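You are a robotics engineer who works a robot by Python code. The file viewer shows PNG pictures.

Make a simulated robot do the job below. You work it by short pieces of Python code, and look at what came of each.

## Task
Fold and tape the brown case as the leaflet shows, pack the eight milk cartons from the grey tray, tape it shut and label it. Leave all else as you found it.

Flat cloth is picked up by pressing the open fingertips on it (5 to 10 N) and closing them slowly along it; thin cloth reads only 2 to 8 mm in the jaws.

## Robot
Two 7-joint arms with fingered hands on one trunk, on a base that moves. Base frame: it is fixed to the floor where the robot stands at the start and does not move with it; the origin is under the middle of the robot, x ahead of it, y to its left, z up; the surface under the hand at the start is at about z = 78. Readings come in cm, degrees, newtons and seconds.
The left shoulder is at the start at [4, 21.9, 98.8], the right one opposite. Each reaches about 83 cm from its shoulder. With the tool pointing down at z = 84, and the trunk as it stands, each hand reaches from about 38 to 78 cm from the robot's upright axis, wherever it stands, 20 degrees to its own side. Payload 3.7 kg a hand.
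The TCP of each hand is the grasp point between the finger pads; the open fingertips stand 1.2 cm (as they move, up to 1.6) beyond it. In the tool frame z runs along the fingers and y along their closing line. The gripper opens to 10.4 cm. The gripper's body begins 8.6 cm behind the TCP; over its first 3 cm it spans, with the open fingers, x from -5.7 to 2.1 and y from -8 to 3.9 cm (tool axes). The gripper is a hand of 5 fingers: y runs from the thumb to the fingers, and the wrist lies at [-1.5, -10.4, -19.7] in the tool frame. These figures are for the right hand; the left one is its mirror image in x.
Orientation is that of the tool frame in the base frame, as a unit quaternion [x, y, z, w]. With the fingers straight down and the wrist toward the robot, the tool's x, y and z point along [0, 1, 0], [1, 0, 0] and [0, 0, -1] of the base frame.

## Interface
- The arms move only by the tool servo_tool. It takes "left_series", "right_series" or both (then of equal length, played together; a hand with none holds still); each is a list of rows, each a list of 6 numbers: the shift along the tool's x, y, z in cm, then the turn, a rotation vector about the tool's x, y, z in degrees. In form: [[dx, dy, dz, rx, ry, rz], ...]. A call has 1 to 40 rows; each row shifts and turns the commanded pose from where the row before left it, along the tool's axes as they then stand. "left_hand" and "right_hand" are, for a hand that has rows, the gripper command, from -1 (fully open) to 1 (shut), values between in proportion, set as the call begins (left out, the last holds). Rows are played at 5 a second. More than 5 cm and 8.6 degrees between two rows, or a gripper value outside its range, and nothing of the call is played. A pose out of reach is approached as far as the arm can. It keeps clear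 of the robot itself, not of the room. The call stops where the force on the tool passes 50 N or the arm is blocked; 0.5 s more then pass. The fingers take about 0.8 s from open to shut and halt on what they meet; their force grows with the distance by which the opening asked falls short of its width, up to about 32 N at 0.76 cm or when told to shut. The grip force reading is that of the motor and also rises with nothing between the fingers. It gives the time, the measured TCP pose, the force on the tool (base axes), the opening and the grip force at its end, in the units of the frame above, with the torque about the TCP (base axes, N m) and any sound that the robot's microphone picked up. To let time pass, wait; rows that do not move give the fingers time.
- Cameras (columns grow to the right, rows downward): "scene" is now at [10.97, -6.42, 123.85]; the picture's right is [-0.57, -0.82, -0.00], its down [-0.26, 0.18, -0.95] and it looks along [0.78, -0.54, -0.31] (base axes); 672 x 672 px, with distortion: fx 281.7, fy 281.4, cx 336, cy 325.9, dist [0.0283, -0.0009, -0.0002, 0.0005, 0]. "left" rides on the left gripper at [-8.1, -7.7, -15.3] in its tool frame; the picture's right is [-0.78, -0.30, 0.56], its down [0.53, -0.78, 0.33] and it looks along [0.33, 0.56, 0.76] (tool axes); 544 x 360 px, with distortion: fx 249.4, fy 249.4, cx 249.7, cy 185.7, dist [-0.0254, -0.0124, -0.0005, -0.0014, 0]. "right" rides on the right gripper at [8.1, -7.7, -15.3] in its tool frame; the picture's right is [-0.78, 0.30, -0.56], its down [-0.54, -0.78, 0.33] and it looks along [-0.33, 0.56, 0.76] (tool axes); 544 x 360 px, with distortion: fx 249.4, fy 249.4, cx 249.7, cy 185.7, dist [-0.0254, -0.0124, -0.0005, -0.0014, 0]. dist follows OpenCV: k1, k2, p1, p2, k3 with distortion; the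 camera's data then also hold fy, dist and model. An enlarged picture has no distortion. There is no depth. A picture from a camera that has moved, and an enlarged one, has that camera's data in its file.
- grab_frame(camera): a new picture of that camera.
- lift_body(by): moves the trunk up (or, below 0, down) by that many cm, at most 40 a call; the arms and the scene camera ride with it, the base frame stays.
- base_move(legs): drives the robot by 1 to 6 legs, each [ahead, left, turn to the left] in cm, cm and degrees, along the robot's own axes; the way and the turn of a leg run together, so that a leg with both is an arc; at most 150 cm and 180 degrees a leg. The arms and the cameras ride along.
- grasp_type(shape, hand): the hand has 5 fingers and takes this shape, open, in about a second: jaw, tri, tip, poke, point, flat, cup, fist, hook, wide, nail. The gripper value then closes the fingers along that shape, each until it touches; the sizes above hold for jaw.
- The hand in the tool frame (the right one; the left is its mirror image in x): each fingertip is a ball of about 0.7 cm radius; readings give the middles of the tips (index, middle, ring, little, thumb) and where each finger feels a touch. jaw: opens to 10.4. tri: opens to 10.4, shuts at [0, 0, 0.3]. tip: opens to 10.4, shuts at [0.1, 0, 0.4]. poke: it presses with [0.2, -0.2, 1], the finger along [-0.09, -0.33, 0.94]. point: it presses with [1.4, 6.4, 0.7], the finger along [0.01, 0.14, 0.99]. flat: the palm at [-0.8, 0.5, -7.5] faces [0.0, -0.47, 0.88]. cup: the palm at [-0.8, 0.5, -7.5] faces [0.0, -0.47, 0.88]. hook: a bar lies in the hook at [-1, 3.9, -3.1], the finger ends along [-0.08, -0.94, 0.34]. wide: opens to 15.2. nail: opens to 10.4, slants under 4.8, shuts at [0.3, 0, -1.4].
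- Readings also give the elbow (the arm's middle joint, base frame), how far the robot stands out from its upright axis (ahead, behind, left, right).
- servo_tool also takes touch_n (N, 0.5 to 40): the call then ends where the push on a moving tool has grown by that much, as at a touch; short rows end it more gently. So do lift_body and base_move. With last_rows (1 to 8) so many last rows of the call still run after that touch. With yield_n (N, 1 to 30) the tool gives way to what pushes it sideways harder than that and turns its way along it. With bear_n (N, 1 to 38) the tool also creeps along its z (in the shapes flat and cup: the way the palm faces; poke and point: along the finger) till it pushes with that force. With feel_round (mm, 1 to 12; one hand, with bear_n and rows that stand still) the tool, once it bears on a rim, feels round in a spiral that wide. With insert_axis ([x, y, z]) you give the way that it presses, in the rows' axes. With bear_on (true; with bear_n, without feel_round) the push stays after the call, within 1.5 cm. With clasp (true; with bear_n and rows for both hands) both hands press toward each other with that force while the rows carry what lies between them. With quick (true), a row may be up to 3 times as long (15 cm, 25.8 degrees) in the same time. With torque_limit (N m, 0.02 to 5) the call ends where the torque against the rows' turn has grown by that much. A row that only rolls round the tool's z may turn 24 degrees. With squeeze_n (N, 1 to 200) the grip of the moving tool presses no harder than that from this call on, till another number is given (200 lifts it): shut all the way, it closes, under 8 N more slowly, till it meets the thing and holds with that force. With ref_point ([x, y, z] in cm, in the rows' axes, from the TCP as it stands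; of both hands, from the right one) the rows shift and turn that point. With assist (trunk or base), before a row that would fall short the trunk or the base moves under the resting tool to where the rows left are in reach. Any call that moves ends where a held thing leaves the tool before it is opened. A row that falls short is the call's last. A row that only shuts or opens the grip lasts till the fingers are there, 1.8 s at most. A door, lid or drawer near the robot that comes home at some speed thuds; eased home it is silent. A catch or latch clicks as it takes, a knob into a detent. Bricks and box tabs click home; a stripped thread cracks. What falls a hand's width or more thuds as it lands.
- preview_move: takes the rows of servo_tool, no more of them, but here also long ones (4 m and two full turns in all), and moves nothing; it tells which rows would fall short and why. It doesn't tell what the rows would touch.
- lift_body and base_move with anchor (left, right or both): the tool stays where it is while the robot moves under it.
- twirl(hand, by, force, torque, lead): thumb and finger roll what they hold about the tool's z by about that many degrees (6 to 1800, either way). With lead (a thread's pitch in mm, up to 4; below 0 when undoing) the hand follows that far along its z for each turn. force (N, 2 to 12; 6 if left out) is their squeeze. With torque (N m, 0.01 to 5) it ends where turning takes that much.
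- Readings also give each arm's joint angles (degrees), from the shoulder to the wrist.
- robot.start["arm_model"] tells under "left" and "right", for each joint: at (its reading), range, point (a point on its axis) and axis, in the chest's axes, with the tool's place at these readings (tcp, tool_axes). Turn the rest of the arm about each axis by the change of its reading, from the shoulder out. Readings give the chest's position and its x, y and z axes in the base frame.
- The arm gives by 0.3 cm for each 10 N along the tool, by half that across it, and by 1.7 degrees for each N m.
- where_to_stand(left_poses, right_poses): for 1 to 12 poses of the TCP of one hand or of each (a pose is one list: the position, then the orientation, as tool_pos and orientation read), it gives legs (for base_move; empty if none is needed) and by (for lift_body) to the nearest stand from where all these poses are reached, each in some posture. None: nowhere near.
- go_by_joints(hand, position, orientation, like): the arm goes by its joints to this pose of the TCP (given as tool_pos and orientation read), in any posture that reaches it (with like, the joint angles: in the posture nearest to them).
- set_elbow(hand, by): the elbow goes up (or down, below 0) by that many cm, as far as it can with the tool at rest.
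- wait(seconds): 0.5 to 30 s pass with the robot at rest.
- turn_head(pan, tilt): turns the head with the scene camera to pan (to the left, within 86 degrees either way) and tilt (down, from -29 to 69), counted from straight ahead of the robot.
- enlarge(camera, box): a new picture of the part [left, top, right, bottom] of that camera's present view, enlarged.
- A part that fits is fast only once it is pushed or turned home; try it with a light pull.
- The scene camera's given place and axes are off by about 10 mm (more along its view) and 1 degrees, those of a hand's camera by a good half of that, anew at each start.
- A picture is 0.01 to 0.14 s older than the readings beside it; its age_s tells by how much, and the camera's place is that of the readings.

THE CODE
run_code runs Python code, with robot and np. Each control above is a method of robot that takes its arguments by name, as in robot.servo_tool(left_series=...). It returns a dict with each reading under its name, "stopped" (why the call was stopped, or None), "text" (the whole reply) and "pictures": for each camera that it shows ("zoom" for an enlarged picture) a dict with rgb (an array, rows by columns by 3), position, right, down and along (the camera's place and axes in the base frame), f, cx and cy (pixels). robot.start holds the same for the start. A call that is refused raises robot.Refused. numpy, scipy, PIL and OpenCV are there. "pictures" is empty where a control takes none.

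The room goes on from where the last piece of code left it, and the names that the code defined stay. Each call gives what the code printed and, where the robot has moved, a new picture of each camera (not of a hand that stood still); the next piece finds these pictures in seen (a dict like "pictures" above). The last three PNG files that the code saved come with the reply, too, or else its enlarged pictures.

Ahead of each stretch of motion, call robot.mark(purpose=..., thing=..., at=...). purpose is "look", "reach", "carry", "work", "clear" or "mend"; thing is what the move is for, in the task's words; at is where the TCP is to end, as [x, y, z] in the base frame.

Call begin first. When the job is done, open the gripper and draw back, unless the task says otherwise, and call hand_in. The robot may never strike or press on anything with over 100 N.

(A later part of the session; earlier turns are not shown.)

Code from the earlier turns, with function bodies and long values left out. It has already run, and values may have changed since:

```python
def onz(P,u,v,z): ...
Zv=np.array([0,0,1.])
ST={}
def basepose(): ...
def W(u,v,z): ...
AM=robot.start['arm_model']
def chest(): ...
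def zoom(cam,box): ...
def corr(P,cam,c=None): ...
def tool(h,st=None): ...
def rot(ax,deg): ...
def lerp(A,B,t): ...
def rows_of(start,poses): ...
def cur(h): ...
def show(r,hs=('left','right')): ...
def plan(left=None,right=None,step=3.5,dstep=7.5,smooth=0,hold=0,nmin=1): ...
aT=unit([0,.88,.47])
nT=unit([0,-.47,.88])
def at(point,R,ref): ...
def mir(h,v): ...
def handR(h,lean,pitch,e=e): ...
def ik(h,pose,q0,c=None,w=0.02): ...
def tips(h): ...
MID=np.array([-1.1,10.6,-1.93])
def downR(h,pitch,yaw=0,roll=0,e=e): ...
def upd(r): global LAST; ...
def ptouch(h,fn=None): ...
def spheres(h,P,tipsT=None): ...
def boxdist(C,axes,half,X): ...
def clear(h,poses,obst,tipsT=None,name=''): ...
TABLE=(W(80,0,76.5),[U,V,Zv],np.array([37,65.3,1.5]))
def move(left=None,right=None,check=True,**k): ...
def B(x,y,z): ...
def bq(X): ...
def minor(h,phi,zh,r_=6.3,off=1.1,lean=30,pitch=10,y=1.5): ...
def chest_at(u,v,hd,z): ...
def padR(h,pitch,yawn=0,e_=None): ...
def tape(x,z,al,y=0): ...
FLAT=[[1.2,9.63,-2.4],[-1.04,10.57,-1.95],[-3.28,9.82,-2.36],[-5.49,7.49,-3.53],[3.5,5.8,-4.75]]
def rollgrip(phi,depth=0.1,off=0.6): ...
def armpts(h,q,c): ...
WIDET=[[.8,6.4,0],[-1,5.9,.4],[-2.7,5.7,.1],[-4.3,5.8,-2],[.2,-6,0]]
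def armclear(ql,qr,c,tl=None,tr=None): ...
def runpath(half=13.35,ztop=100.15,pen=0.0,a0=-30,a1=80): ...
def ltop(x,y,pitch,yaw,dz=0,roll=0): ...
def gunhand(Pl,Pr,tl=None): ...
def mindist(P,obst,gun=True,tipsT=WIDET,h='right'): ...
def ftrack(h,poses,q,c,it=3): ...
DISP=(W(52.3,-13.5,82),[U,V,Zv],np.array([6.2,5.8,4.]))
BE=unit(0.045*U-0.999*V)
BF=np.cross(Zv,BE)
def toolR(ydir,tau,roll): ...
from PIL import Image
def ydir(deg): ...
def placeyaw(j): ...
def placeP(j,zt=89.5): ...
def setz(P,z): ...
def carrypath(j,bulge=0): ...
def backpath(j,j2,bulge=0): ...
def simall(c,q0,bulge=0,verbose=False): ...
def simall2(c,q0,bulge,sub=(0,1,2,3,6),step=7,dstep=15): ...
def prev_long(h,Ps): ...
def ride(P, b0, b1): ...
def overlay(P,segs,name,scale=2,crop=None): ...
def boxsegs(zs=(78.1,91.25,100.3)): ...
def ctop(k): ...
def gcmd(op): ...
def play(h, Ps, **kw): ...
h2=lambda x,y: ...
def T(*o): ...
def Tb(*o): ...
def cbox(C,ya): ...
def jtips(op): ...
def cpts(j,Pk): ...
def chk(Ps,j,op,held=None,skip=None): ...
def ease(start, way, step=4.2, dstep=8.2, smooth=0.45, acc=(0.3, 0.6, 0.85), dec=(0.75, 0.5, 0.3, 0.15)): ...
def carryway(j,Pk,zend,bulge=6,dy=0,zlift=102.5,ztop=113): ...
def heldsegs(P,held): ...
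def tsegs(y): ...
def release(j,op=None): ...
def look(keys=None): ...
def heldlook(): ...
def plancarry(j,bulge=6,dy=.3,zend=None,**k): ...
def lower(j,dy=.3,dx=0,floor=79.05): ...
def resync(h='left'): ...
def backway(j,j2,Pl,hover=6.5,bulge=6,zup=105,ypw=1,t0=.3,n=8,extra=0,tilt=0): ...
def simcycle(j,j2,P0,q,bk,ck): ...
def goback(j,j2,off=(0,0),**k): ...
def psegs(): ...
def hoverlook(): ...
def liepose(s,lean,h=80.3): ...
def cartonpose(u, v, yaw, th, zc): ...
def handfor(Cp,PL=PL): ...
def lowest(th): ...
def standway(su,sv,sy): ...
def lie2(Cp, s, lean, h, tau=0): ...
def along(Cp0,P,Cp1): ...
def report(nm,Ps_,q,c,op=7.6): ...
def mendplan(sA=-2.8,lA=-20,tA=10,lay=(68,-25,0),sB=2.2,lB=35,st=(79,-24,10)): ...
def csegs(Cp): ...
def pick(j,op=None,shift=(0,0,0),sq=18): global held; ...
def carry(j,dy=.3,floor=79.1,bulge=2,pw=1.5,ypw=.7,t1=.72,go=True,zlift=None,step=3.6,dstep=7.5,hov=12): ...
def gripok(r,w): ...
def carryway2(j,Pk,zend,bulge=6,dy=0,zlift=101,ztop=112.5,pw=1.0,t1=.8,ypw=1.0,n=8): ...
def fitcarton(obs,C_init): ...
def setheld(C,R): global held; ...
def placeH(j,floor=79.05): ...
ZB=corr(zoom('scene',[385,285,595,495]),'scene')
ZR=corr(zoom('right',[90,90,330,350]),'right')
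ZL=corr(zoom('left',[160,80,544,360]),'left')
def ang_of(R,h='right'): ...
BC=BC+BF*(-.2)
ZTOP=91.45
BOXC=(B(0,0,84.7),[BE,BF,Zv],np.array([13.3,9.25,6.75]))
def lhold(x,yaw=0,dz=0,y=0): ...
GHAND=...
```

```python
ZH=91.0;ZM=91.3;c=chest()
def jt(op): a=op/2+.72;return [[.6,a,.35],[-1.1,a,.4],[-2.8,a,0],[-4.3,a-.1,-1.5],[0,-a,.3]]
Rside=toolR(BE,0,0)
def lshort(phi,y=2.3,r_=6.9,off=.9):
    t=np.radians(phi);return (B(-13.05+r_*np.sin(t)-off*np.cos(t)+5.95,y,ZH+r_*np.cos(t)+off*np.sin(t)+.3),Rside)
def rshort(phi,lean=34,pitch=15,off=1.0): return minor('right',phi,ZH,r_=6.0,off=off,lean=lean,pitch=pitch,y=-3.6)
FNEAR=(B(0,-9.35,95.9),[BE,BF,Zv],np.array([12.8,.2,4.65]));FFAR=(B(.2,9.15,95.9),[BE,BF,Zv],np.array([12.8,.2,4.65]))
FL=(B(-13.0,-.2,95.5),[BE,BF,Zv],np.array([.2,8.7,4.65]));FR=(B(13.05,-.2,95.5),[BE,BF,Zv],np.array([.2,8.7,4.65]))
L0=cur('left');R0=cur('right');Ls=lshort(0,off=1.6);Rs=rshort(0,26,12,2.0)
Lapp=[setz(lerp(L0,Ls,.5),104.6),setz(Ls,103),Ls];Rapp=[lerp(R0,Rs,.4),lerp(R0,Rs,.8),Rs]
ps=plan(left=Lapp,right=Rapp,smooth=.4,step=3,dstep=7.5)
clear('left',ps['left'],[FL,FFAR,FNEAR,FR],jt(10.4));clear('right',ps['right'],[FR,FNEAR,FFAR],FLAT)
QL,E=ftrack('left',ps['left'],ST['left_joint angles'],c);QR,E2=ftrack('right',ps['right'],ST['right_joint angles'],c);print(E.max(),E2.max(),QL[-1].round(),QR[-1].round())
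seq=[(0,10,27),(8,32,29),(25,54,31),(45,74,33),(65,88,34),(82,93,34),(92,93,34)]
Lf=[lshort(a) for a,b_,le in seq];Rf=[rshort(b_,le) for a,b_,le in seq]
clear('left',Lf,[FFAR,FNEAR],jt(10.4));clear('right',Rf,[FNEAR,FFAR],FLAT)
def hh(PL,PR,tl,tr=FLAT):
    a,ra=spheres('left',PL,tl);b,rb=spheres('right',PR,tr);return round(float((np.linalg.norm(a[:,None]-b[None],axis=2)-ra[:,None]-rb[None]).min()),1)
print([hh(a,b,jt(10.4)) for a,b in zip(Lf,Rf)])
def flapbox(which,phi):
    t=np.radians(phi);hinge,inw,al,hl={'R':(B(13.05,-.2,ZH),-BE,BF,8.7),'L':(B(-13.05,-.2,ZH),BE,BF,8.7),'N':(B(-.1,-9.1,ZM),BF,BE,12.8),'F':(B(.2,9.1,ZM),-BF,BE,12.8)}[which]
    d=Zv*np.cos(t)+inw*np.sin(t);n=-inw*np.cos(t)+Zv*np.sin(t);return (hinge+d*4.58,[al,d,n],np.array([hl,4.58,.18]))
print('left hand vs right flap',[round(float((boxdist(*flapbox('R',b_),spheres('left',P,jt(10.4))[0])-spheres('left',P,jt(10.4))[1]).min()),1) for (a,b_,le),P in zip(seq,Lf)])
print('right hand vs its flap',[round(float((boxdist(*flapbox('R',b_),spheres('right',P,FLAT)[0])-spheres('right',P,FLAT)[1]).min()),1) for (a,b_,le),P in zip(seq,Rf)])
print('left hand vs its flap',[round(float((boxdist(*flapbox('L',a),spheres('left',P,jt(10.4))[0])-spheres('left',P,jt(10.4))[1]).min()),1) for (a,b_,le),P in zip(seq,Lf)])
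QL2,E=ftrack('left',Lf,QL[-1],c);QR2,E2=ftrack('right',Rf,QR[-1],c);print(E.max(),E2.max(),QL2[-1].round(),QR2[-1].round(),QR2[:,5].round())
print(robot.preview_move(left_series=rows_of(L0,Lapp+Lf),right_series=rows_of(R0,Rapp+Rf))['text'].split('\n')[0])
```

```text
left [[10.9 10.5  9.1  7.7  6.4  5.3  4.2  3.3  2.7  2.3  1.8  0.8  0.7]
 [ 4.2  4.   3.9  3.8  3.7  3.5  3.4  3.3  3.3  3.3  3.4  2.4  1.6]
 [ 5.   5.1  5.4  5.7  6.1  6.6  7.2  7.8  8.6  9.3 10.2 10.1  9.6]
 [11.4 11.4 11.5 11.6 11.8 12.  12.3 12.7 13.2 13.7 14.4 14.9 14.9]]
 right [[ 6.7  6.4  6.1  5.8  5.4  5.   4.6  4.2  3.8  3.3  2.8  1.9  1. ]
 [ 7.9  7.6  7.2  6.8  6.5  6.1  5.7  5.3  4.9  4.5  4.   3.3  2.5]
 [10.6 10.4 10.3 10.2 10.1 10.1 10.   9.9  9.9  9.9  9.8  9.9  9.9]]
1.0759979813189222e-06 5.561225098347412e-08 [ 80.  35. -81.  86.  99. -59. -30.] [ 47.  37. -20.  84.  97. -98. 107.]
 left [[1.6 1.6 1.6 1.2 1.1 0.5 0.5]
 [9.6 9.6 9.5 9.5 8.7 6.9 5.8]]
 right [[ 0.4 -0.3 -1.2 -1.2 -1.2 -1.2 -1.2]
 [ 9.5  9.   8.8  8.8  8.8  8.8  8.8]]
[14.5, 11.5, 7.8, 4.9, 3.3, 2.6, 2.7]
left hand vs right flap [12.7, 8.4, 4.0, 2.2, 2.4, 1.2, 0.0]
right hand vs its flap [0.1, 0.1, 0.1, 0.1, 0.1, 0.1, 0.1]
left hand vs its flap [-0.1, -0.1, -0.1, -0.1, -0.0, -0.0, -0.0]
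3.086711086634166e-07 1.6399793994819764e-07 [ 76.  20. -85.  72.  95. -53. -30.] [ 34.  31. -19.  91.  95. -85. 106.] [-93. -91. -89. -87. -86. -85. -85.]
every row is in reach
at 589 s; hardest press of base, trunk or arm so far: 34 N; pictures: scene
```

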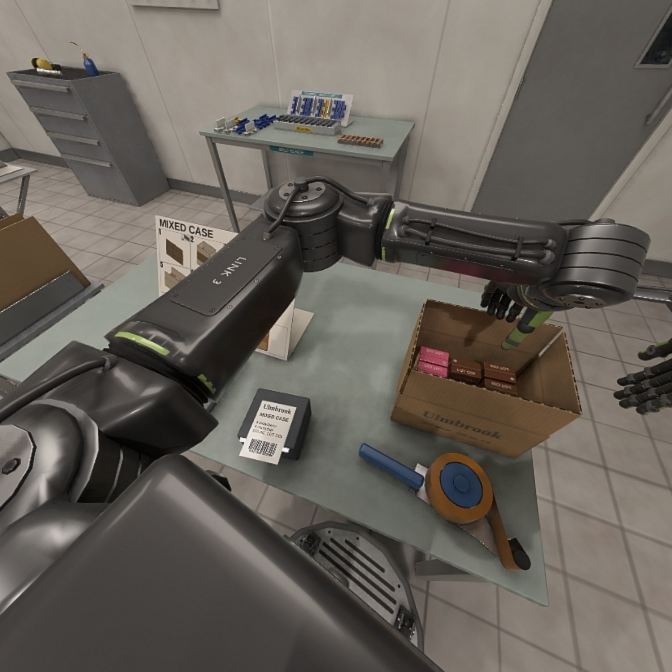

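```python
def rshort(phi,lean=34,pitch=3,off=1.0): return minor('right',phi,ZH,r_=5.7,off=off,lean=lean,pitch=pitch,y=-2.4)
Rs=rshort(0,27,3,2.0);Rapp=[lerp(R0,Rs,.4),lerp(R0,Rs,.8),Rs];seq=[(0,10,29),(8,32,32),(25,54,35),(45,74,37),(65,88,38),(82,93,38),(92,93,38)]
Lf=[lshort(a,2.15) for a,b_,le in seq];Rf=[rshort(b_,le) for a,b_,le in seq];Ls=lshort(0,2.15,off=1.6);Lapp=[setz(lerp(L0,Ls,.55),104.6),setz(Ls,103),Ls]
clear('right',Rf,[FNEAR,FFAR],FLAT);hc=[hh(a,b,jt(10.4)) for a,b in zip(Lf,Rf)];print(hc)
print('right hand vs its flap',[round(float((boxdist(*flapbox('R',b_),spheres('right',P,FLAT)[0])-spheres('right',P,FLAT)[1]).min()),1) for (a,b_,le),P in zip(seq,Rf)])
if min(hc)>1:
    robot.mark(purpose='reach',thing='brown case: short top flaps',at=[float(x) for x in Ls[0]])
    r=move(left=Lapp,right=Rapp,smooth=.4,step=3,dstep=7.5,left_hand=-1);ptouch('left',bq);ptouch('right',bq)
```

```text
right [[2.  1.4 1.3 1.3 1.3 1.3 1.3]
 [7.  6.4 6.3 6.3 6.3 6.3 6.3]]
[14.1, 11.2, 7.5, 4.5, 2.6, 1.5, 1.5]
right hand vs its flap [0.0, 0.1, 0.1, 0.1, 0.1, 0.1, 0.1]
stopped: None t 592.9
left uv [ 74.65 -39.98  98.15] F [-0.18 -0.08 -0.4 ] T [ 0.01 -0.    0.02] gap 9.89 grip 0.1 q [79.4, 35.2, -81.1, 86.5, 98.9, -58.9, -30.5]
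right uv [ 71.58 -61.6  107.29] F [-0.02 -0.67  0.3 ] T [ 0.01 -0.02 -0.01] gap 0.0 grip 0.1 q [57.1, 33.0, -28.9, 67.6, 99.6, -103.0, 104.2]
  | left joints allow a turn about the tool's z of: [90.0, -210.0]
  | right joints allow a turn about the tool's z of: [30.0, -170.0]
  | hardest press of base, trunk or arm so far: 34 N
   left 13 rows; off target [ 0.19 -0.11 -0.05] 0.26
   right 13 rows; off target [ 0.04  0.01 -0.01] 0.26
left tips [[-2.65, 1.71, 97.87], [-2.73, 3.44, 97.8], [-2.67, 5.04, 98.22], [-2.87, 6.68, 100.05], [-14.51, 2.38, 97.97]]
   touch []
right tips [[15.56, -0.21, 97.73], [15.05, -2.24, 96.69], [15.38, -4.65, 97.35], [16.7, -6.86, 99.39], [17.8, 2.49, 101.88]]
   touch []
at 593 s; hardest press of base, trunk or arm so far: 34 N; pictures: scene, right, left
```

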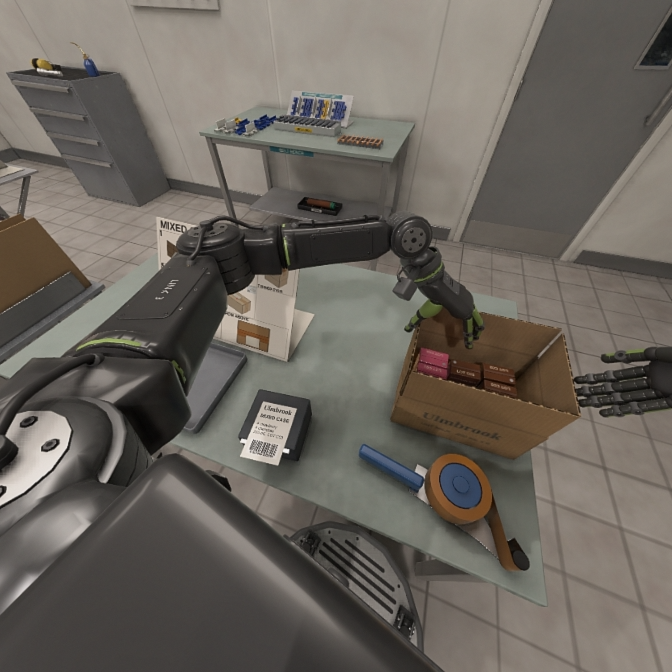

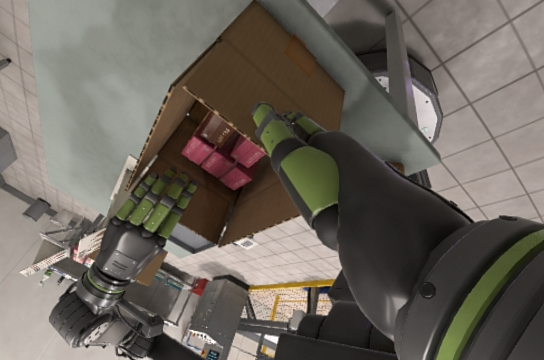

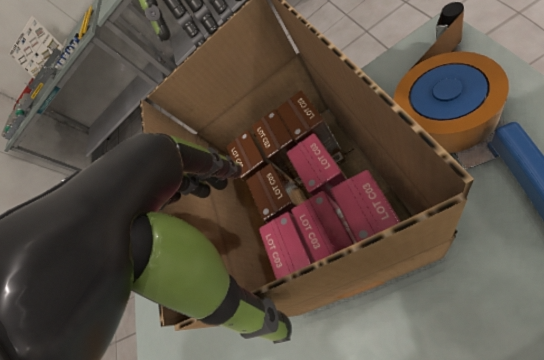

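```python
import inspect
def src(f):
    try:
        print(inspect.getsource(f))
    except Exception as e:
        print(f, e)
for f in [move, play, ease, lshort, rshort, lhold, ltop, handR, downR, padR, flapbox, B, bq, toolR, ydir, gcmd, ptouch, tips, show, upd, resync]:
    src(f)
print(len(Lf), len(Rf))
```

```text
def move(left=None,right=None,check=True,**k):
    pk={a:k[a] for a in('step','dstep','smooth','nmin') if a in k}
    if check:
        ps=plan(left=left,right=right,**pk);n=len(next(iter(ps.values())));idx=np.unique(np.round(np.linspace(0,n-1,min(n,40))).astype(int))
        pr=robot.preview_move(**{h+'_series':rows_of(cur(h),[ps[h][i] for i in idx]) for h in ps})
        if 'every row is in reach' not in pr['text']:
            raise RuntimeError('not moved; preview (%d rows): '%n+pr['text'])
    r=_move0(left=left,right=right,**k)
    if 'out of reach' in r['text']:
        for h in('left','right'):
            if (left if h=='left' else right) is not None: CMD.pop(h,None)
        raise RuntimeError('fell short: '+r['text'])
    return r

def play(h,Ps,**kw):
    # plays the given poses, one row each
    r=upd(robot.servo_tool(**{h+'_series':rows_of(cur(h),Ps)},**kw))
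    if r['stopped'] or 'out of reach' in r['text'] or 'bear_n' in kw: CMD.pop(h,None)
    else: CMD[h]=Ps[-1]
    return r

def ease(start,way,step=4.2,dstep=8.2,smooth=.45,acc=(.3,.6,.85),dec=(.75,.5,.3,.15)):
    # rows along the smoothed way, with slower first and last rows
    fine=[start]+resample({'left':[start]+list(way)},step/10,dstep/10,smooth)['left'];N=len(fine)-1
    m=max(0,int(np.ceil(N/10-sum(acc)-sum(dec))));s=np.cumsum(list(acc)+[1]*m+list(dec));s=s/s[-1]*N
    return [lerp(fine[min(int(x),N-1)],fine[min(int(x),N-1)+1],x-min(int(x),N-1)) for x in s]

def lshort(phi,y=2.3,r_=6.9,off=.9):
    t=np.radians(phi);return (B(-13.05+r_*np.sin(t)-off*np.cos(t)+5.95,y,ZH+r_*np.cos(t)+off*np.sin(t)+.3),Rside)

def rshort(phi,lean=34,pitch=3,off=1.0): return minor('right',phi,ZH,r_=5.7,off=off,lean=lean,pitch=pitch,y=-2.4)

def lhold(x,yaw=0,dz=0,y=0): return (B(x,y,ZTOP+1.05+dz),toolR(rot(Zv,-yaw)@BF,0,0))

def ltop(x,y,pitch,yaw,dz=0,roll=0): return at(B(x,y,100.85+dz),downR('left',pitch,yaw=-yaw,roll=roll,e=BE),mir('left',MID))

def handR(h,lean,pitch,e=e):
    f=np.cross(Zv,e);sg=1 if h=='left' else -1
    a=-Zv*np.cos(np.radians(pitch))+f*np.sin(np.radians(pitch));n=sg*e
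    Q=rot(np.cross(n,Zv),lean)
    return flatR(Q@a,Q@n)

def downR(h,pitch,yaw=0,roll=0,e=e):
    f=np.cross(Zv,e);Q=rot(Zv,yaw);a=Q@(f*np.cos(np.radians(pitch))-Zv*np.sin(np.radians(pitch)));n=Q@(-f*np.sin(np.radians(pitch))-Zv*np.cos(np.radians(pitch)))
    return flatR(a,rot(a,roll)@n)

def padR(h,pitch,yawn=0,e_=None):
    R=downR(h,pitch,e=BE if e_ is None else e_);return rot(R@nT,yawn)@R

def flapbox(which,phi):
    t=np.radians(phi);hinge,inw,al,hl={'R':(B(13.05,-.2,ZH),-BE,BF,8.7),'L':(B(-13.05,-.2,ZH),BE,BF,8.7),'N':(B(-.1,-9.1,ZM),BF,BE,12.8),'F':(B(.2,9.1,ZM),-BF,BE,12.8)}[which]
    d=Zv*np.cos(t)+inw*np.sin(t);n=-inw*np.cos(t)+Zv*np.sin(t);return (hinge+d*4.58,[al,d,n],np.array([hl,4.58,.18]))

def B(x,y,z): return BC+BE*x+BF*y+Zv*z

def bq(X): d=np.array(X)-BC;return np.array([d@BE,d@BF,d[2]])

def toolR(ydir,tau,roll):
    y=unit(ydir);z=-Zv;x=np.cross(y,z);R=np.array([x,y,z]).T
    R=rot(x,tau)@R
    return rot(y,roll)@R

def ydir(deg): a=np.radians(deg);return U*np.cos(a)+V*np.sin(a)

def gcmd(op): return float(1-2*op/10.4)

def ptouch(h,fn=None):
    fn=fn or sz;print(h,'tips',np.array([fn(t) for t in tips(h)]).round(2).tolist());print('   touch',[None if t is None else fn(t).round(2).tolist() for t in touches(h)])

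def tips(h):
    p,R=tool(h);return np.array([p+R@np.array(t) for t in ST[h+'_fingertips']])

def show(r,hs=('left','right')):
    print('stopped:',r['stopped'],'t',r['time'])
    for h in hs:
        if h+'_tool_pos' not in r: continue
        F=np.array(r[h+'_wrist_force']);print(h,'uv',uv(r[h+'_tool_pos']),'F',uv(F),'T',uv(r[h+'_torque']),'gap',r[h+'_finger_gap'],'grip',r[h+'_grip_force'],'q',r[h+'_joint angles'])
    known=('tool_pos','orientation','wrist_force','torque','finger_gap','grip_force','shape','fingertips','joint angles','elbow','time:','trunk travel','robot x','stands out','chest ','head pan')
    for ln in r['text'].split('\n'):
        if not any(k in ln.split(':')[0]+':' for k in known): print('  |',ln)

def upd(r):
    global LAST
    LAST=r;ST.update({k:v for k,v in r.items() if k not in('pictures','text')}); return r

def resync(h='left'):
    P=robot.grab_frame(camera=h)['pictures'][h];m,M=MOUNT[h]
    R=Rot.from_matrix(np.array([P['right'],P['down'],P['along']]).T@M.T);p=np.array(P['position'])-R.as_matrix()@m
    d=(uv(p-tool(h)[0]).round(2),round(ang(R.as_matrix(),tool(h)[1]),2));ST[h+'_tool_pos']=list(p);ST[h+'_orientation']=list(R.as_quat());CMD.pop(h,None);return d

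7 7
at 593 s; hardest press of base, trunk or arm so far: 34 N; pictures: none, as the robot has not moved
```

```python
from PIL import Image
Ps={c:robot.grab_frame(camera=c)['pictures'][c] for c in('scene','left','right')}
for c in Ps: Image.fromarray(Ps[c]['rgb']).save(c+'.png')
ptouch('left',bq);ptouch('right',bq)
for P in Lf: print(bq(P[0]).round(2))
for P in Rf: print(bq(P[0]+P[1]@MID).round(2))
```

```text
left tips [[-2.65, 1.71, 97.87], [-2.73, 3.44, 97.8], [-2.67, 5.04, 98.22], [-2.87, 6.68, 100.05], [-14.51, 2.38, 97.97]]
   touch []
right tips [[15.56, -0.21, 97.73], [15.05, -2.24, 96.69], [15.38, -4.65, 97.35], [16.7, -6.86, 99.39], [17.8, 2.49, 101.88]]
   touch []
[-8.    2.15 98.2 ]
[-7.03  2.15 98.26]
[-5.    2.15 97.93]
[-2.86  2.15 96.82]
[-1.23  2.15 95.03]
[-0.39  2.15 93.15]
[-0.17  2.15 91.96]
[13.   -2.4  96.79]
[10.83 -2.4  96.36]
[ 8.98 -2.4  95.16]
[ 7.8  -2.4  93.53]
[ 7.34 -2.4  92.2 ]
[ 7.26 -2.4  91.7 ]
[ 7.26 -2.4  91.7 ]
at 593 s; hardest press of base, trunk or arm so far: 34 N; pictures: scene.png, left.png, right.png
```

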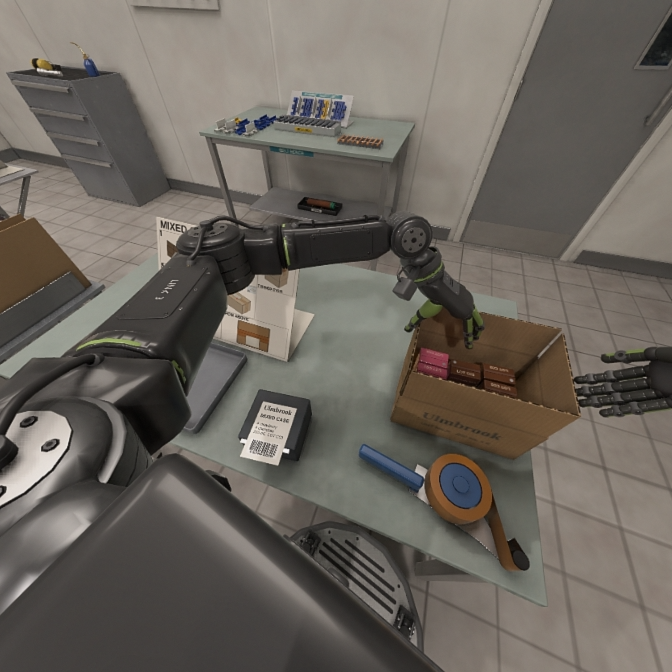

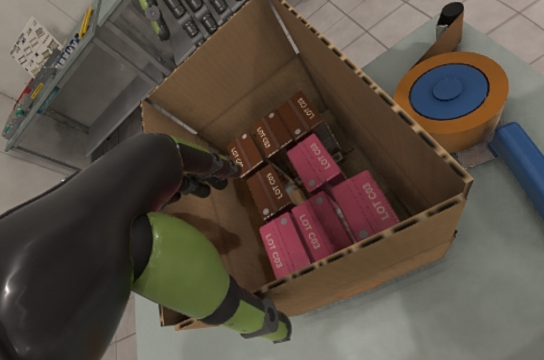

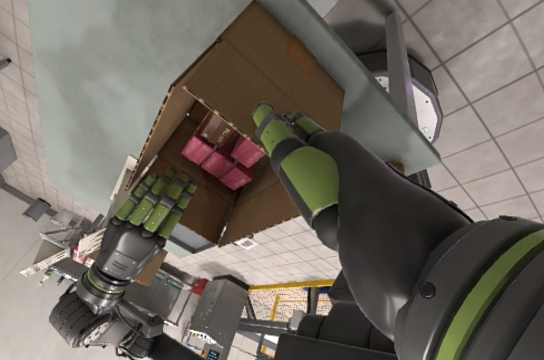

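```python
robot.mark(purpose='work',thing='short top flaps of the case',at=list(Lf[-1][0]))
r=move(left=Lf,right=Rf,step=1.4,smooth=.3,hold=2)
ptouch('left',bq);ptouch('right',bq)
```

```text
stopped: None t 595.8
left uv [ 74.84 -48.27  92.02] F [-0.86  2.36  5.1 ] T [ 0.02 -0.01  0.01] gap 9.78 grip 0.0 q [75.5, 19.9, -84.5, 72.8, 94.0, -53.3, -29.8]
right uv [ 71.13 -55.95 102.63] F [-0.5  -0.12  1.  ] T [0.05 0.01 0.  ] gap 0.0 grip 0.0 q [46.9, 27.4, -26.8, 68.5, 102.5, -95.6, 101.0]
  | left_mean force: [1.34, 2.78, 4.91]
  | left_touch: [-, [1.03, 6.03, 1.17], -, -, [-0.01, -5.69, 0.81]]
  | right_mean force: [0.24, 0.22, 0.58]
  | right_touch: [-, [-1.57, 11.29, -1.81], -, -, -]
  | left joints allow a turn about the tool's z of: [50.0, -170.0]
  | right joints allow a turn about the tool's z of: [40.0, -160.0]
  | hardest press of base, trunk or arm so far: 34 N
   left 12 rows; off target [-0.    0.12  0.06] 0.26
   right 12 rows; off target [-0.16 -0.02  0.12] 0.29
left tips [[5.64, 1.53, 91.7], [5.52, 3.22, 91.53], [5.61, 4.86, 92.03], [5.42, 6.51, 93.86], [-6.07, 2.14, 91.83]]
   touch [None, [5.73, 3.19, 90.83], None, None, [-5.99, 2.13, 91.23]]
right tips [[7.99, -0.43, 92.73], [7.29, -2.61, 91.81], [7.77, -4.86, 92.4], [9.49, -7.06, 94.15], [10.96, 2.31, 96.37]]
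   touch [None, [7.0, -3.02, 91.14], None, None, None]
at 596 s; hardest press of base, trunk or arm so far: 34 N; pictures: scene, right, left
```

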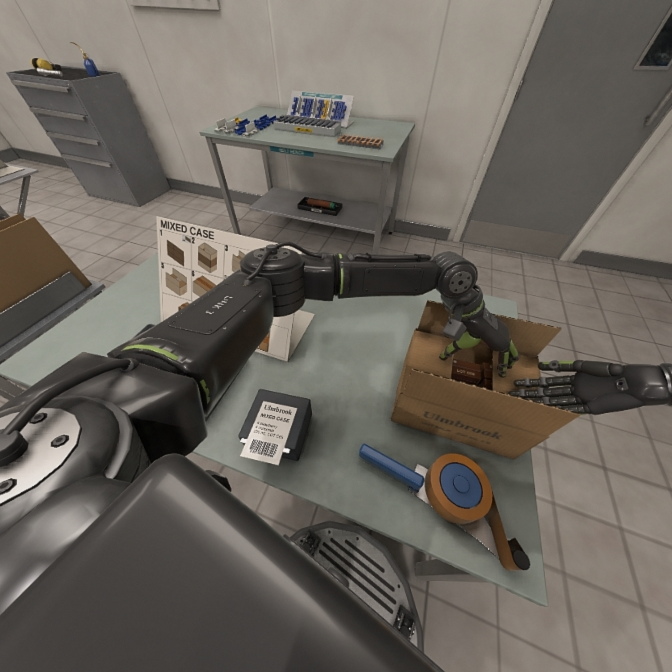

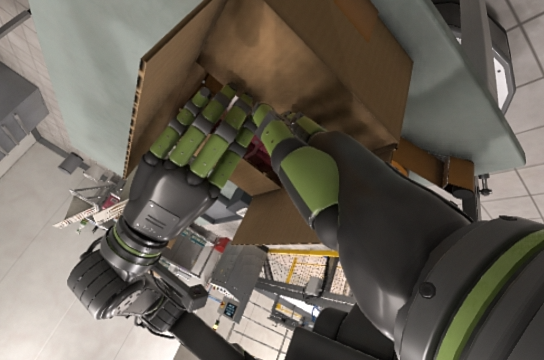

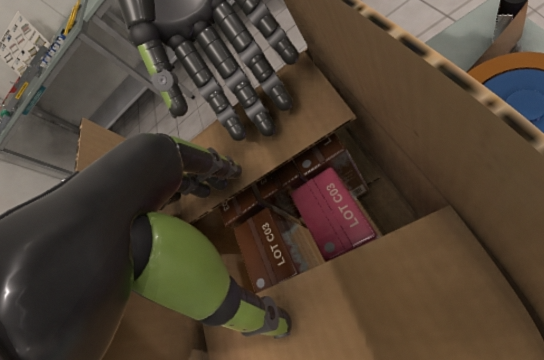

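```python
print(AM['right']['rg'].T)
print(FLAT, MID)
def nearpush(phi,x=8.5,r_=6.0,lean=34,pitch=28,gap=0.0,verbose=False):
    R=handR('right',lean,pitch,BE);t=np.radians(phi);fbx=flapbox('N',phi);n=fbx[1][2];d=fbx[1][1]
    base=B(x,-9.1,ZM)+d*r_
    lo,hi=0.0,8.0
    for off in np.arange(8,0,-.02):
        P=at(base+n*off,R,MID);X,rad=spheres('right',P,FLAT);dd=boxdist(*fbx,X)-rad
        if dd.min()<=gap: break
    if verbose: print(phi,'off',round(off,2),'sphere',dd.argmin(),'tip',bq(base+n*off).round(2),'tcp',bq(P[0]).round(1))
    return P
for pitch in (20,28,36):
    print(pitch)
    for phi in (0,15,30,45,60,75,90): nearpush(phi,pitch=pitch,verbose=True)
```

```text
[[ -66.  -23. -147.    2. -164. -115. -172.]
 [ 170.  147.  147.  144.  164.  115.  172.]]
[[1.2, 9.63, -2.4], [-1.04, 10.57, -1.95], [-3.28, 9.82, -2.36], [-5.49, 7.49, -3.53], [3.5, 5.8, -4.75]] [-1.1  10.6  -1.93]
20
0 off 2.72 sphere 0 tip [  8.5  -11.82  97.3 ] tcp [  7.6 -13.7 107.9]
15 off 2.26 sphere 0 tip [ 8.5  -9.73 97.68] tcp [  7.6 -11.6 108.3]
30 off 1.72 sphere 0 tip [ 8.5  -7.59 97.36] tcp [  7.6  -9.4 108. ]
45 off 1.12 sphere 0 tip [ 8.5  -5.65 96.33] tcp [  7.6  -7.5 107. ]
60 off 0.9 sphere 1 tip [ 8.5  -4.35 95.08] tcp [  7.6  -6.2 105.7]
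75 off 0.88 sphere 1 tip [ 8.5  -3.53 93.7 ] tcp [  7.6  -5.4 104.3]
90 off 0.88 sphere 1 tip [ 8.5  -3.1  92.18] tcp [  7.6  -5.  102.8]
28
0 off 2.44 sphere 0 tip [  8.5  -11.54  97.3 ] tcp [  7.4 -14.5 107.7]
15 off 1.96 sphere 0 tip [ 8.5  -9.44 97.6 ] tcp [  7.4 -12.4 108. ]
30 off 1.38 sphere 0 tip [ 8.5  -7.3  97.19] tcp [  7.4 -10.3 107.5]
45 off 0.92 sphere 1 tip [ 8.5  -5.51 96.19] tcp [  7.4  -8.5 106.5]
60 off 0.9 sphere 1 tip [ 8.5  -4.35 95.08] tcp [  7.4  -7.3 105.4]
75 off 0.88 sphere 1 tip [ 8.5  -3.53 93.7 ] tcp [  7.4  -6.5 104.1]
90 off 1.12 sphere 2 tip [ 8.5  -3.1  92.42] tcp [  7.4  -6.1 102.8]
36
0 off 2.14 sphere 0 tip [  8.5  -11.24  97.3 ] tcp [  7.1 -15.3 107.2]
15 off 1.62 sphere 0 tip [ 8.5  -9.11 97.51] tcp [  7.1 -13.2 107.5]
30 off 1.04 sphere 0 tip [ 8.5  -7.   97.02] tcp [  7.1 -11.1 107. ]
45 off 0.9 sphere 1 tip [ 8.5  -5.49 96.18] tcp [  7.1  -9.6 106.1]
60 off 0.88 sphere 1 tip [ 8.5  -4.34 95.06] tcp [  7.1  -8.4 105. ]
75 off 0.88 sphere 1 tip [ 8.5  -3.53 93.7 ] tcp [  7.1  -7.6 103.6]
90 off 1.4 sphere 2 tip [ 8.5 -3.1 92.7] tcp [  7.1  -7.2 102.6]
at 596 s; hardest press of base, trunk or arm so far: 34 N; pictures: none, as the robot has not moved
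```

```python
def rtip(x,y,z,lean=34,pitch=28): return at(B(x,y,z),handR('right',lean,pitch,BE),MID)
way=[rtip(8.2,-2.4,96.5,34,4),rtip(9,-3.5,101.5,34,12),rtip(9,-8.5,103.2,34,24),rtip(8.7,-12.6,101.3,34,30),rtip(8.5,-12.7,97.8,34,30)]
push=[nearpush(p,pitch=pt) for p,pt in((0,30),(15,30),(30,29),(45,28),(60,26),(75,24),(86,22))]
Ps_=plan(right=way,step=3.0,dstep=7,smooth=.4)['right']
print(len(Ps_))
clear('right',Ps_,[flapbox('N',0),flapbox('F',0)],FLAT)
PL=tool('left');tl=[mir('left',t) for t in ST['left_fingertips']]
print([hh(PL,P,tl) for P in Ps_+push])
Q,E=ftrack('right',Ps_+push,ST['right_joint angles'],chest());print(Q[::2].round(),E.max())
# near flap against left hand
X,rad=spheres('left',PL);print([round((boxdist(*flapbox('N',p),X)-rad).min(),2) for p in(0,30,45,60,70,80,90)])
print([armclear(ST['left_joint angles'],q,chest(),tl,FLAT) for q in Q[::2]])
```

```text
9
 right [[ 1.   0.9  1.1  1.8  1.4  1.7  1.5  1.8  1.2]
 [ 6.3  6.9  8.7 11.  13.3 15.6 17.7 19.3 19.4]]
[3.1, 4.3, 5.8, 7.0, 8.5, 10.1, 11.5, 12.5, 12.3, 11.3, 9.6, 7.9, 6.4, 5.3, 4.7, 4.0]
[[ 49.  29. -27.  72. 102. -96. 105.]
 [ 49.  33. -23.  84. 103. -94. 113.]
 [ 38.  41. -15. 103. 103. -85. 118.]
 [ 21.  47.  -4. 120. 103. -75. 118.]
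 [  7.  46.   1. 125. 100. -70. 111.]
 [ 14.  44.  -5. 119.  98. -71. 111.]
 [ 23.  40. -12. 109.  96. -73. 108.]
 [ 28.  37. -17.  99.  96. -76. 104.]] 1.8731270157114018e-06
[np.float64(5.85), np.float64(3.95), np.float64(2.59), np.float64(1.28), np.float64(1.04), np.float64(1.13), np.float64(0.74)]
[3.2, 5.8, 8.4, 11.4, 12.3, 9.6, 6.3, 4.6]
at 596 s; hardest press of base, trunk or arm so far: 34 N; pictures: none, as the robot has not moved
```

```python
robot.mark(purpose='reach',thing='near long top flap of the case',at=list(way[-1][0]))
r=move(right=way,step=3.0,dstep=7,smooth=.4)
ptouch('right',bq)
if not r['stopped']:
    robot.mark(purpose='work',thing='near long top flap of the case',at=list(push[-1][0]))
    r=move(right=push,step=1.4,smooth=.3,hold=2)
    ptouch('right',bq);ptouch('left',bq);print(r['left_wrist_force'])
```

```text
stopped: None t 598.2
right uv [ 57.05 -56.94 108.02] F [0.01 0.22 0.2 ] T [ 0.02 -0.02  0.02] gap 0.0 grip 0.0 q [6.9, 45.8, 0.9, 124.7, 99.8, -70.7, 111.0]
  | left_touch: [-, [0.98, 6.21, 1.26], -, -, [-0.24, -6.02, 0.78]]
  | right joints allow a turn about the tool's z of: [110.0, -260.0]
  | hardest press of base, trunk or arm so far: 34 N
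   right 9 rows; off target [-0.03 -0.22 -0.04] 0.41
right tips [[9.82, -11.36, 99.41], [8.72, -12.69, 97.64], [8.53, -15.13, 97.44], [9.42, -18.19, 98.25], [12.95, -11.04, 103.85]]
   touch []
stopped: None t 601.9
right uv [ 67.45 -56.2  103.65] F [-2.59  1.34  5.7 ] T [ 0.13  0.26 -0.01] gap 0.0 grip 0.0 q [29.9, 35.7, -17.9, 96.7, 96.4, -78.1, 104.5]
  | left_mean force: [0.01, -0.83, 1.88]
  | left_touch: [-, [0.78, 6.27, 1.12], -, -, -]
  | right_mean force: [-2.91, 1.96, 5.19]
  | right_touch: [-, [-1.52, 11.13, -1.54], -, -, -]
  | right joints allow a turn about the tool's z of: [90.0, -180.0]
  | hardest press of base, trunk or arm so far: 34 N
   right 11 rows; off target [-0.28  0.24  0.48] 0.41
right tips [[9.22, -1.77, 94.7], [7.87, -3.34, 93.45], [8.26, -5.9, 93.04], [9.37, -8.77, 94.2], [12.32, -0.76, 98.9]]
   touch [None, [7.71, -3.65, 92.49], None, None, None]
left tips [[5.79, 1.58, 91.64], [5.92, 3.23, 91.52], [5.76, 4.91, 91.98], [5.57, 6.56, 93.81], [-6.05, 2.08, 91.75]]
   touch [None, [6.13, 2.99, 90.82], None, None, None]
[1.1, -1.0, 2.7]
at 602 s; hardest press of base, trunk or arm so far: 34 N; pictures: scene, right
```

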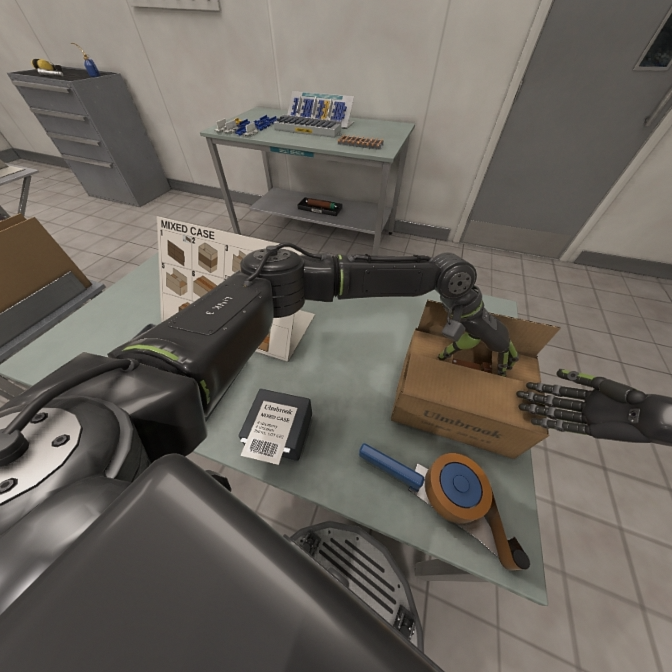

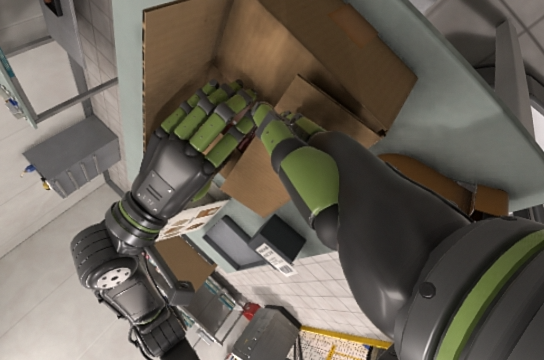

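```python
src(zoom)
z=zoom('scene',[380,280,600,470]) if False else robot.enlarge(camera='scene',box=[380,280,600,470])['pictures']['zoom']
Image.fromarray(z['rgb']).save('z.png')
Pl=robot.grab_frame(camera='left')['pictures']['left'];Image.fromarray(Pl['rgb']).resize((1088,720)).save('l.png')
```

```text
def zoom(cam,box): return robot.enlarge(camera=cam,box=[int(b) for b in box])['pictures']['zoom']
at 602 s; hardest press of base, trunk or arm so far: 34 N; pictures: z.png, l.png
```

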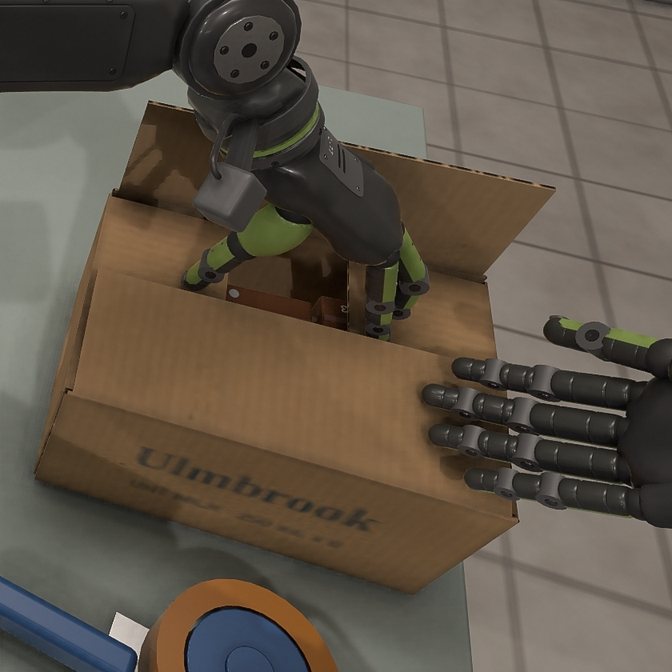

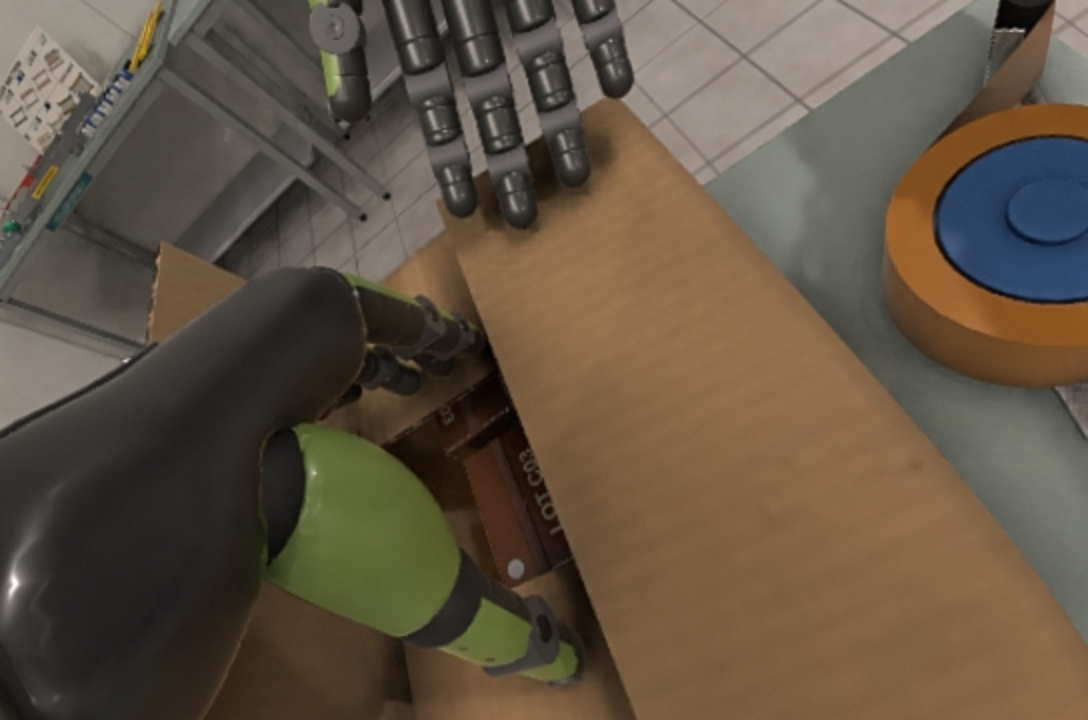

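```python
P=cur('right');print(bq(P[0]+P[1]@MID).round(2))
robot.mark(purpose='work',thing='near long top flap of the case',at=list(P[0]-Zv*.9))
r=move(right=[(P[0]-Zv*.95+BF*.15,P[1])],step=.35,hold=2)
ptouch('right',bq);ptouch('left',bq);print(r['left_mean force'])
```

```text
[ 8.5  -3.18 92.6 ]
stopped: None t 603.5
right uv [ 67.8 -56.4 102.8] F [-1.44  0.99  7.9 ] T [0.05 0.02 0.01] gap 0.0 grip 0.1 q [29.4, 35.2, -18.0, 95.6, 96.1, -77.4, 102.5]
  | left_mean force: [-0.38, -0.18, 1.74]
  | left_touch: [-, [1.0, 6.12, 1.21], -, -, -]
  | right_mean force: [-1.52, 1.21, 8.21]
  | right_touch: [-, [-1.4, 11.4, -1.93], [-3.76, 10.61, -2.37], -, -]
  | right joints allow a turn about the tool's z of: [80.0, -170.0]
  | hardest press of base, trunk or arm so far: 34 N
   right 5 rows; off target [-0.07  0.04  0.58] 0.46
right tips [[9.45, -1.32, 93.9], [8.38, -2.92, 92.25], [8.46, -5.43, 92.18], [9.56, -8.32, 93.31], [12.56, -0.38, 98.11]]
   touch [None, [8.32, -3.03, 91.39], [8.3, -5.55, 91.33], None, None]
left tips [[5.74, 1.45, 91.66], [5.63, 3.11, 91.56], [5.73, 4.78, 91.99], [5.55, 6.44, 93.82], [-6.1, 2.0, 91.81]]
   touch [None, [5.93, 3.08, 90.75], None, None, None]
[-0.38, -0.18, 1.74]
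at 603 s; hardest press of base, trunk or arm so far: 34 N; pictures: scene, right
```

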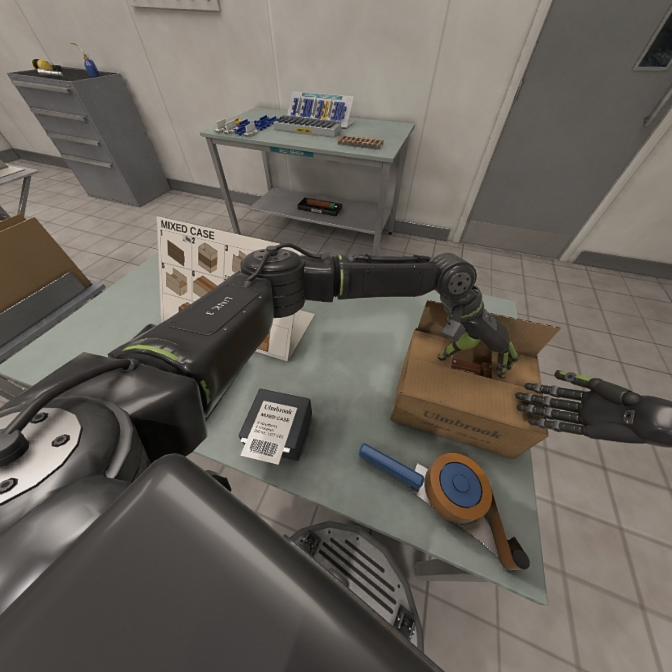

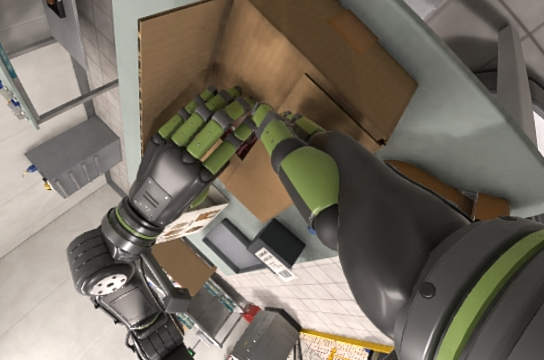

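```python
RL=lhold(-3.5,20)[1]
def farpull(phi,op,x=-3.5,r_=6.8,R=RL,gap=0.0,verbose=False):
    fbx=flapbox('F',phi);n=fbx[1][2];d=fbx[1][1];T=jt(op);idx=mir('left',T[0])
    base=B(x,9.1,ZM)+d*r_
    for off in np.arange(5,0,-.02):
        P=at(base+n*off,R,idx);P=(P[0]-BE*(bq(P[0])[0]-x),R);X,rad=spheres('left',P,T);dd=boxdist(*fbx,X)-rad
        if dd[:4].min()<=gap: break
    if verbose: print(phi,'off',round(off,2),'sphere',dd.argmin(),dd.min().round(2),'thumb',dd[4].round(1),'tcp',bq(P[0]).round(2))
    return P
pull=[farpull(p,7.5,verbose=True) for p in(0,15,30,45,60)]
pull2=[farpull(p,3,verbose=True) for p in(60,70,80,90)]
PR=tool('right');X,rad=spheres('right',PR);print([round((boxdist(*flapbox('F',p),X)-rad).min(),2) for p in(0,30,45,60,70,80,90)])
P0=tool('left')
def lyaw(x,y,z,yaw): return (B(x,y,z),toolR(rot(Zv,-yaw)@BF,0,0))
wayL=[lyaw(-.4,2.0,96,90),lyaw(-1,2.0,100.8,80),lyaw(-2.2,3.8,103.3,50),lyaw(-3.4,7.4,102.6,24),lyaw(-3.5,7.4,98.6,20)]
Ps_=plan(left=wayL,step=3.0,dstep=8,smooth=.4)['left'];print(len(Ps_))
clear('left',Ps_,[flapbox('F',0),flapbox('N',90)],jt(10.4));clear('left',Ps_,[flapbox('F',0),flapbox('N',90)],jt(7.5))
print([hh(P,PR,jt(9)) for P in Ps_+pull+pull2])
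Q,E=ftrack('left',Ps_+pull+pull2,ST['left_joint angles'],chest());print(Q[::2].round(),E.max())
print([armclear(q,ST['right_joint angles'],chest(),jt(7.5),FLAT) for q in Q[::2]])
```

```text
0 off 0.92 sphere 0 -0.01 thumb 6.3 tcp [-3.5   6.02 98.45]
15 off 0.92 sphere 0 -0.01 thumb 6.1 tcp [-3.5   4.23 98.46]
30 off 0.92 sphere 0 -0.01 thumb 5.5 tcp [-3.5  2.5 98. ]
45 off 0.92 sphere 0 -0.01 thumb 5.1 tcp [-3.5   0.95 97.11]
60 off 0.92 sphere 0 -0.01 thumb 4.9 tcp [-3.5  -0.32 95.85]
60 off 0.92 sphere 0 -0.01 thumb 0.6 tcp [-3.5   1.79 95.85]
70 off 0.92 sphere 0 -0.01 thumb 0.7 tcp [-3.5   1.14 94.84]
80 off 0.92 sphere 0 -0.01 thumb 0.8 tcp [-3.5   0.68 93.74]
90 off 0.96 sphere 1 -0.02 thumb 1.1 tcp [-3.5   0.42 92.61]
[np.float64(8.55), np.float64(4.11), np.float64(2.16), np.float64(1.89), np.float64(1.04), np.float64(0.9), np.float64(1.97)]
11
 left [[ 1.3  1.5  1.3  1.3  1.1  1.4  1.5  1.5  1.9  2.6  1.4]
 [ 2.6  5.5  7.9  9.   9.7 10.3 10.5 10.5 10.3  9.2  6.3]]
 left [[ 1.3  1.6  1.5  1.8  1.5  1.6  1.6  1.4  1.3  1.3  1. ]
 [ 2.6  5.5  8.   9.1  9.7 10.3 10.6 10.6 10.5  9.5  6.8]]
[3.9, 5.3, 7.5, 8.9, 10.1, 11.4, 12.8, 14.3, 15.8, 15.6, 14.4, 14.0, 13.6, 12.6, 11.5, 10.6, 11.8, 11.3, 10.7, 10.3]
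[[ 78.  21. -84.  75.  95. -55. -28.]
 [ 84.  24. -85.  83.  89. -56.  -8.]
 [ 88.  26. -88.  88.  79. -56.  16.]
 [ 91.  25. -90.  90.  69. -60.  38.]
 [ 92.  23. -92.  89.  62. -66.  55.]
 [ 88.  21. -94.  87.  55. -68.  68.]
 [ 88.  22. -95.  94.  53. -71.  74.]
 [ 87.  22. -96. 100.  50. -74.  80.]
 [ 86.  22. -97.  98.  49. -72.  79.]
 [ 84.  22. -98.  99.  45. -72.  82.]] 1.18599050389577e-06
[4.3, 7.6, 10.2, 12.7, 15.3, 14.0, 13.2, 11.1, 11.4, 10.4]
at 603 s; hardest press of base, trunk or arm so far: 34 N; pictures: none, as the robot has not moved
```

```python
op=4.2
pull=[farpull(p,op,r_=6.5,verbose=True) for p in(0,15,30,45,60,72,82)]
wayL=[lyaw(-.4,2.1,96,90),lyaw(-1,2.6,100.8,76),lyaw(-2.2,5.2,103.2,46),lyaw(-3.4,8.7,102.6,23),lyaw(-3.5,8.7,98.3,20)]
Ps_=plan(left=wayL,step=3.0,dstep=8,smooth=.4)['left'];print(len(Ps_))
clear('left',Ps_,[flapbox('F',0),flapbox('N',90)],jt(op))
Q,E=ftrack('left',Ps_+pull,ST['left_joint angles'],chest());print(Q[::2].round(),E.max())
print([armclear(q,ST['right_joint angles'],chest(),jt(op),FLAT) for q in Q[::2]])
print(gcmd(op))
```

```text
0 off 0.92 sphere 0 -0.01 thumb 3.2 tcp [-3.5   7.58 98.15]
15 off 0.92 sphere 0 -0.01 thumb 3.1 tcp [-3.5   5.86 98.17]
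30 off 0.92 sphere 0 -0.01 thumb 2.5 tcp [-3.5   4.2  97.74]
45 off 0.92 sphere 0 -0.01 thumb 1.9 tcp [-3.5   2.71 96.9 ]
60 off 0.92 sphere 0 -0.01 thumb 1.5 tcp [-3.5   1.49 95.7 ]
72 off 0.92 sphere 0 -0.01 thumb 1.5 tcp [-3.5   0.76 94.53]
82 off 0.92 sphere 0 -0.01 thumb 1.6 tcp [-3.5   0.35 93.47]
11
 left [[ 1.2  1.3  1.1  1.5  1.2  1.4  1.5  1.4  1.3  1.1  1.1]
 [ 2.7  5.5  7.8  9.   9.8 10.4 10.9 11.2 11.4 10.5  8.1]]
[[ 78.  21. -84.  74.  95. -55. -28.]
 [ 84.  24. -85.  82.  88. -55.  -6.]
 [ 88.  25. -88.  87.  78. -55.  17.]
 [ 91.  24. -90.  88.  69. -60.  38.]
 [ 92.  22. -92.  86.  62. -65.  54.]
 [ 88.  20. -95.  83.  55. -66.  66.]
 [ 88.  21. -95.  90.  53. -69.  71.]
 [ 87.  22. -96.  97.  50. -72.  77.]
 [ 85.  22. -98. 100.  46. -73.  81.]] 1.381852519200204e-06
[5.9, 8.6, 11.1, 13.4, 15.8, 14.5, 13.4, 11.7, 10.6]
0.1923076923076923
at 603 s; hardest press of base, trunk or arm so far: 34 N; pictures: none, as the robot has not moved
```

```python
robot.mark(purpose='reach',thing='far long top flap of the case',at=list(wayL[-1][0]))
r=move(left=wayL,step=3.0,dstep=8,smooth=.4,left_hand=gcmd(op))
ptouch('left',bq);ptouch('right',bq);print(r['right_wrist_force'])
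```

```text
stopped: None t 606.2
left uv [ 81.25 -44.76  98.16] F [ 0.03 -0.31  0.5 ] T [0.03 0.03 0.03] gap 4.18 grip 0.0 q [87.4, 20.2, -93.9, 83.7, 54.4, -67.1, 65.7]
  | right_touch: [-, [-1.51, 11.4, -1.94], -, -, -]
  | left joints allow a turn about the tool's z of: [100.0, -90.0]
  | hardest press of base, trunk or arm so far: 34 N
   left 11 rows; off target [ 0.01  0.01 -0.14] 0.37
left tips [[-2.0, 11.12, 97.74], [-3.57, 11.67, 97.73], [-5.05, 12.37, 98.15], [-6.36, 12.95, 99.46], [-4.52, 6.01, 97.79]]
   touch []
right tips [[9.73, -1.27, 93.88], [8.68, -2.87, 92.22], [8.72, -5.4, 92.33], [9.84, -8.27, 93.29], [12.8, -0.34, 98.12]]
   touch [None, [8.61, -3.08, 91.33], None, None, None]
[-0.7, 0.4, 9.9]
at 606 s; hardest press of base, trunk or arm so far: 34 N; pictures: scene, left
```

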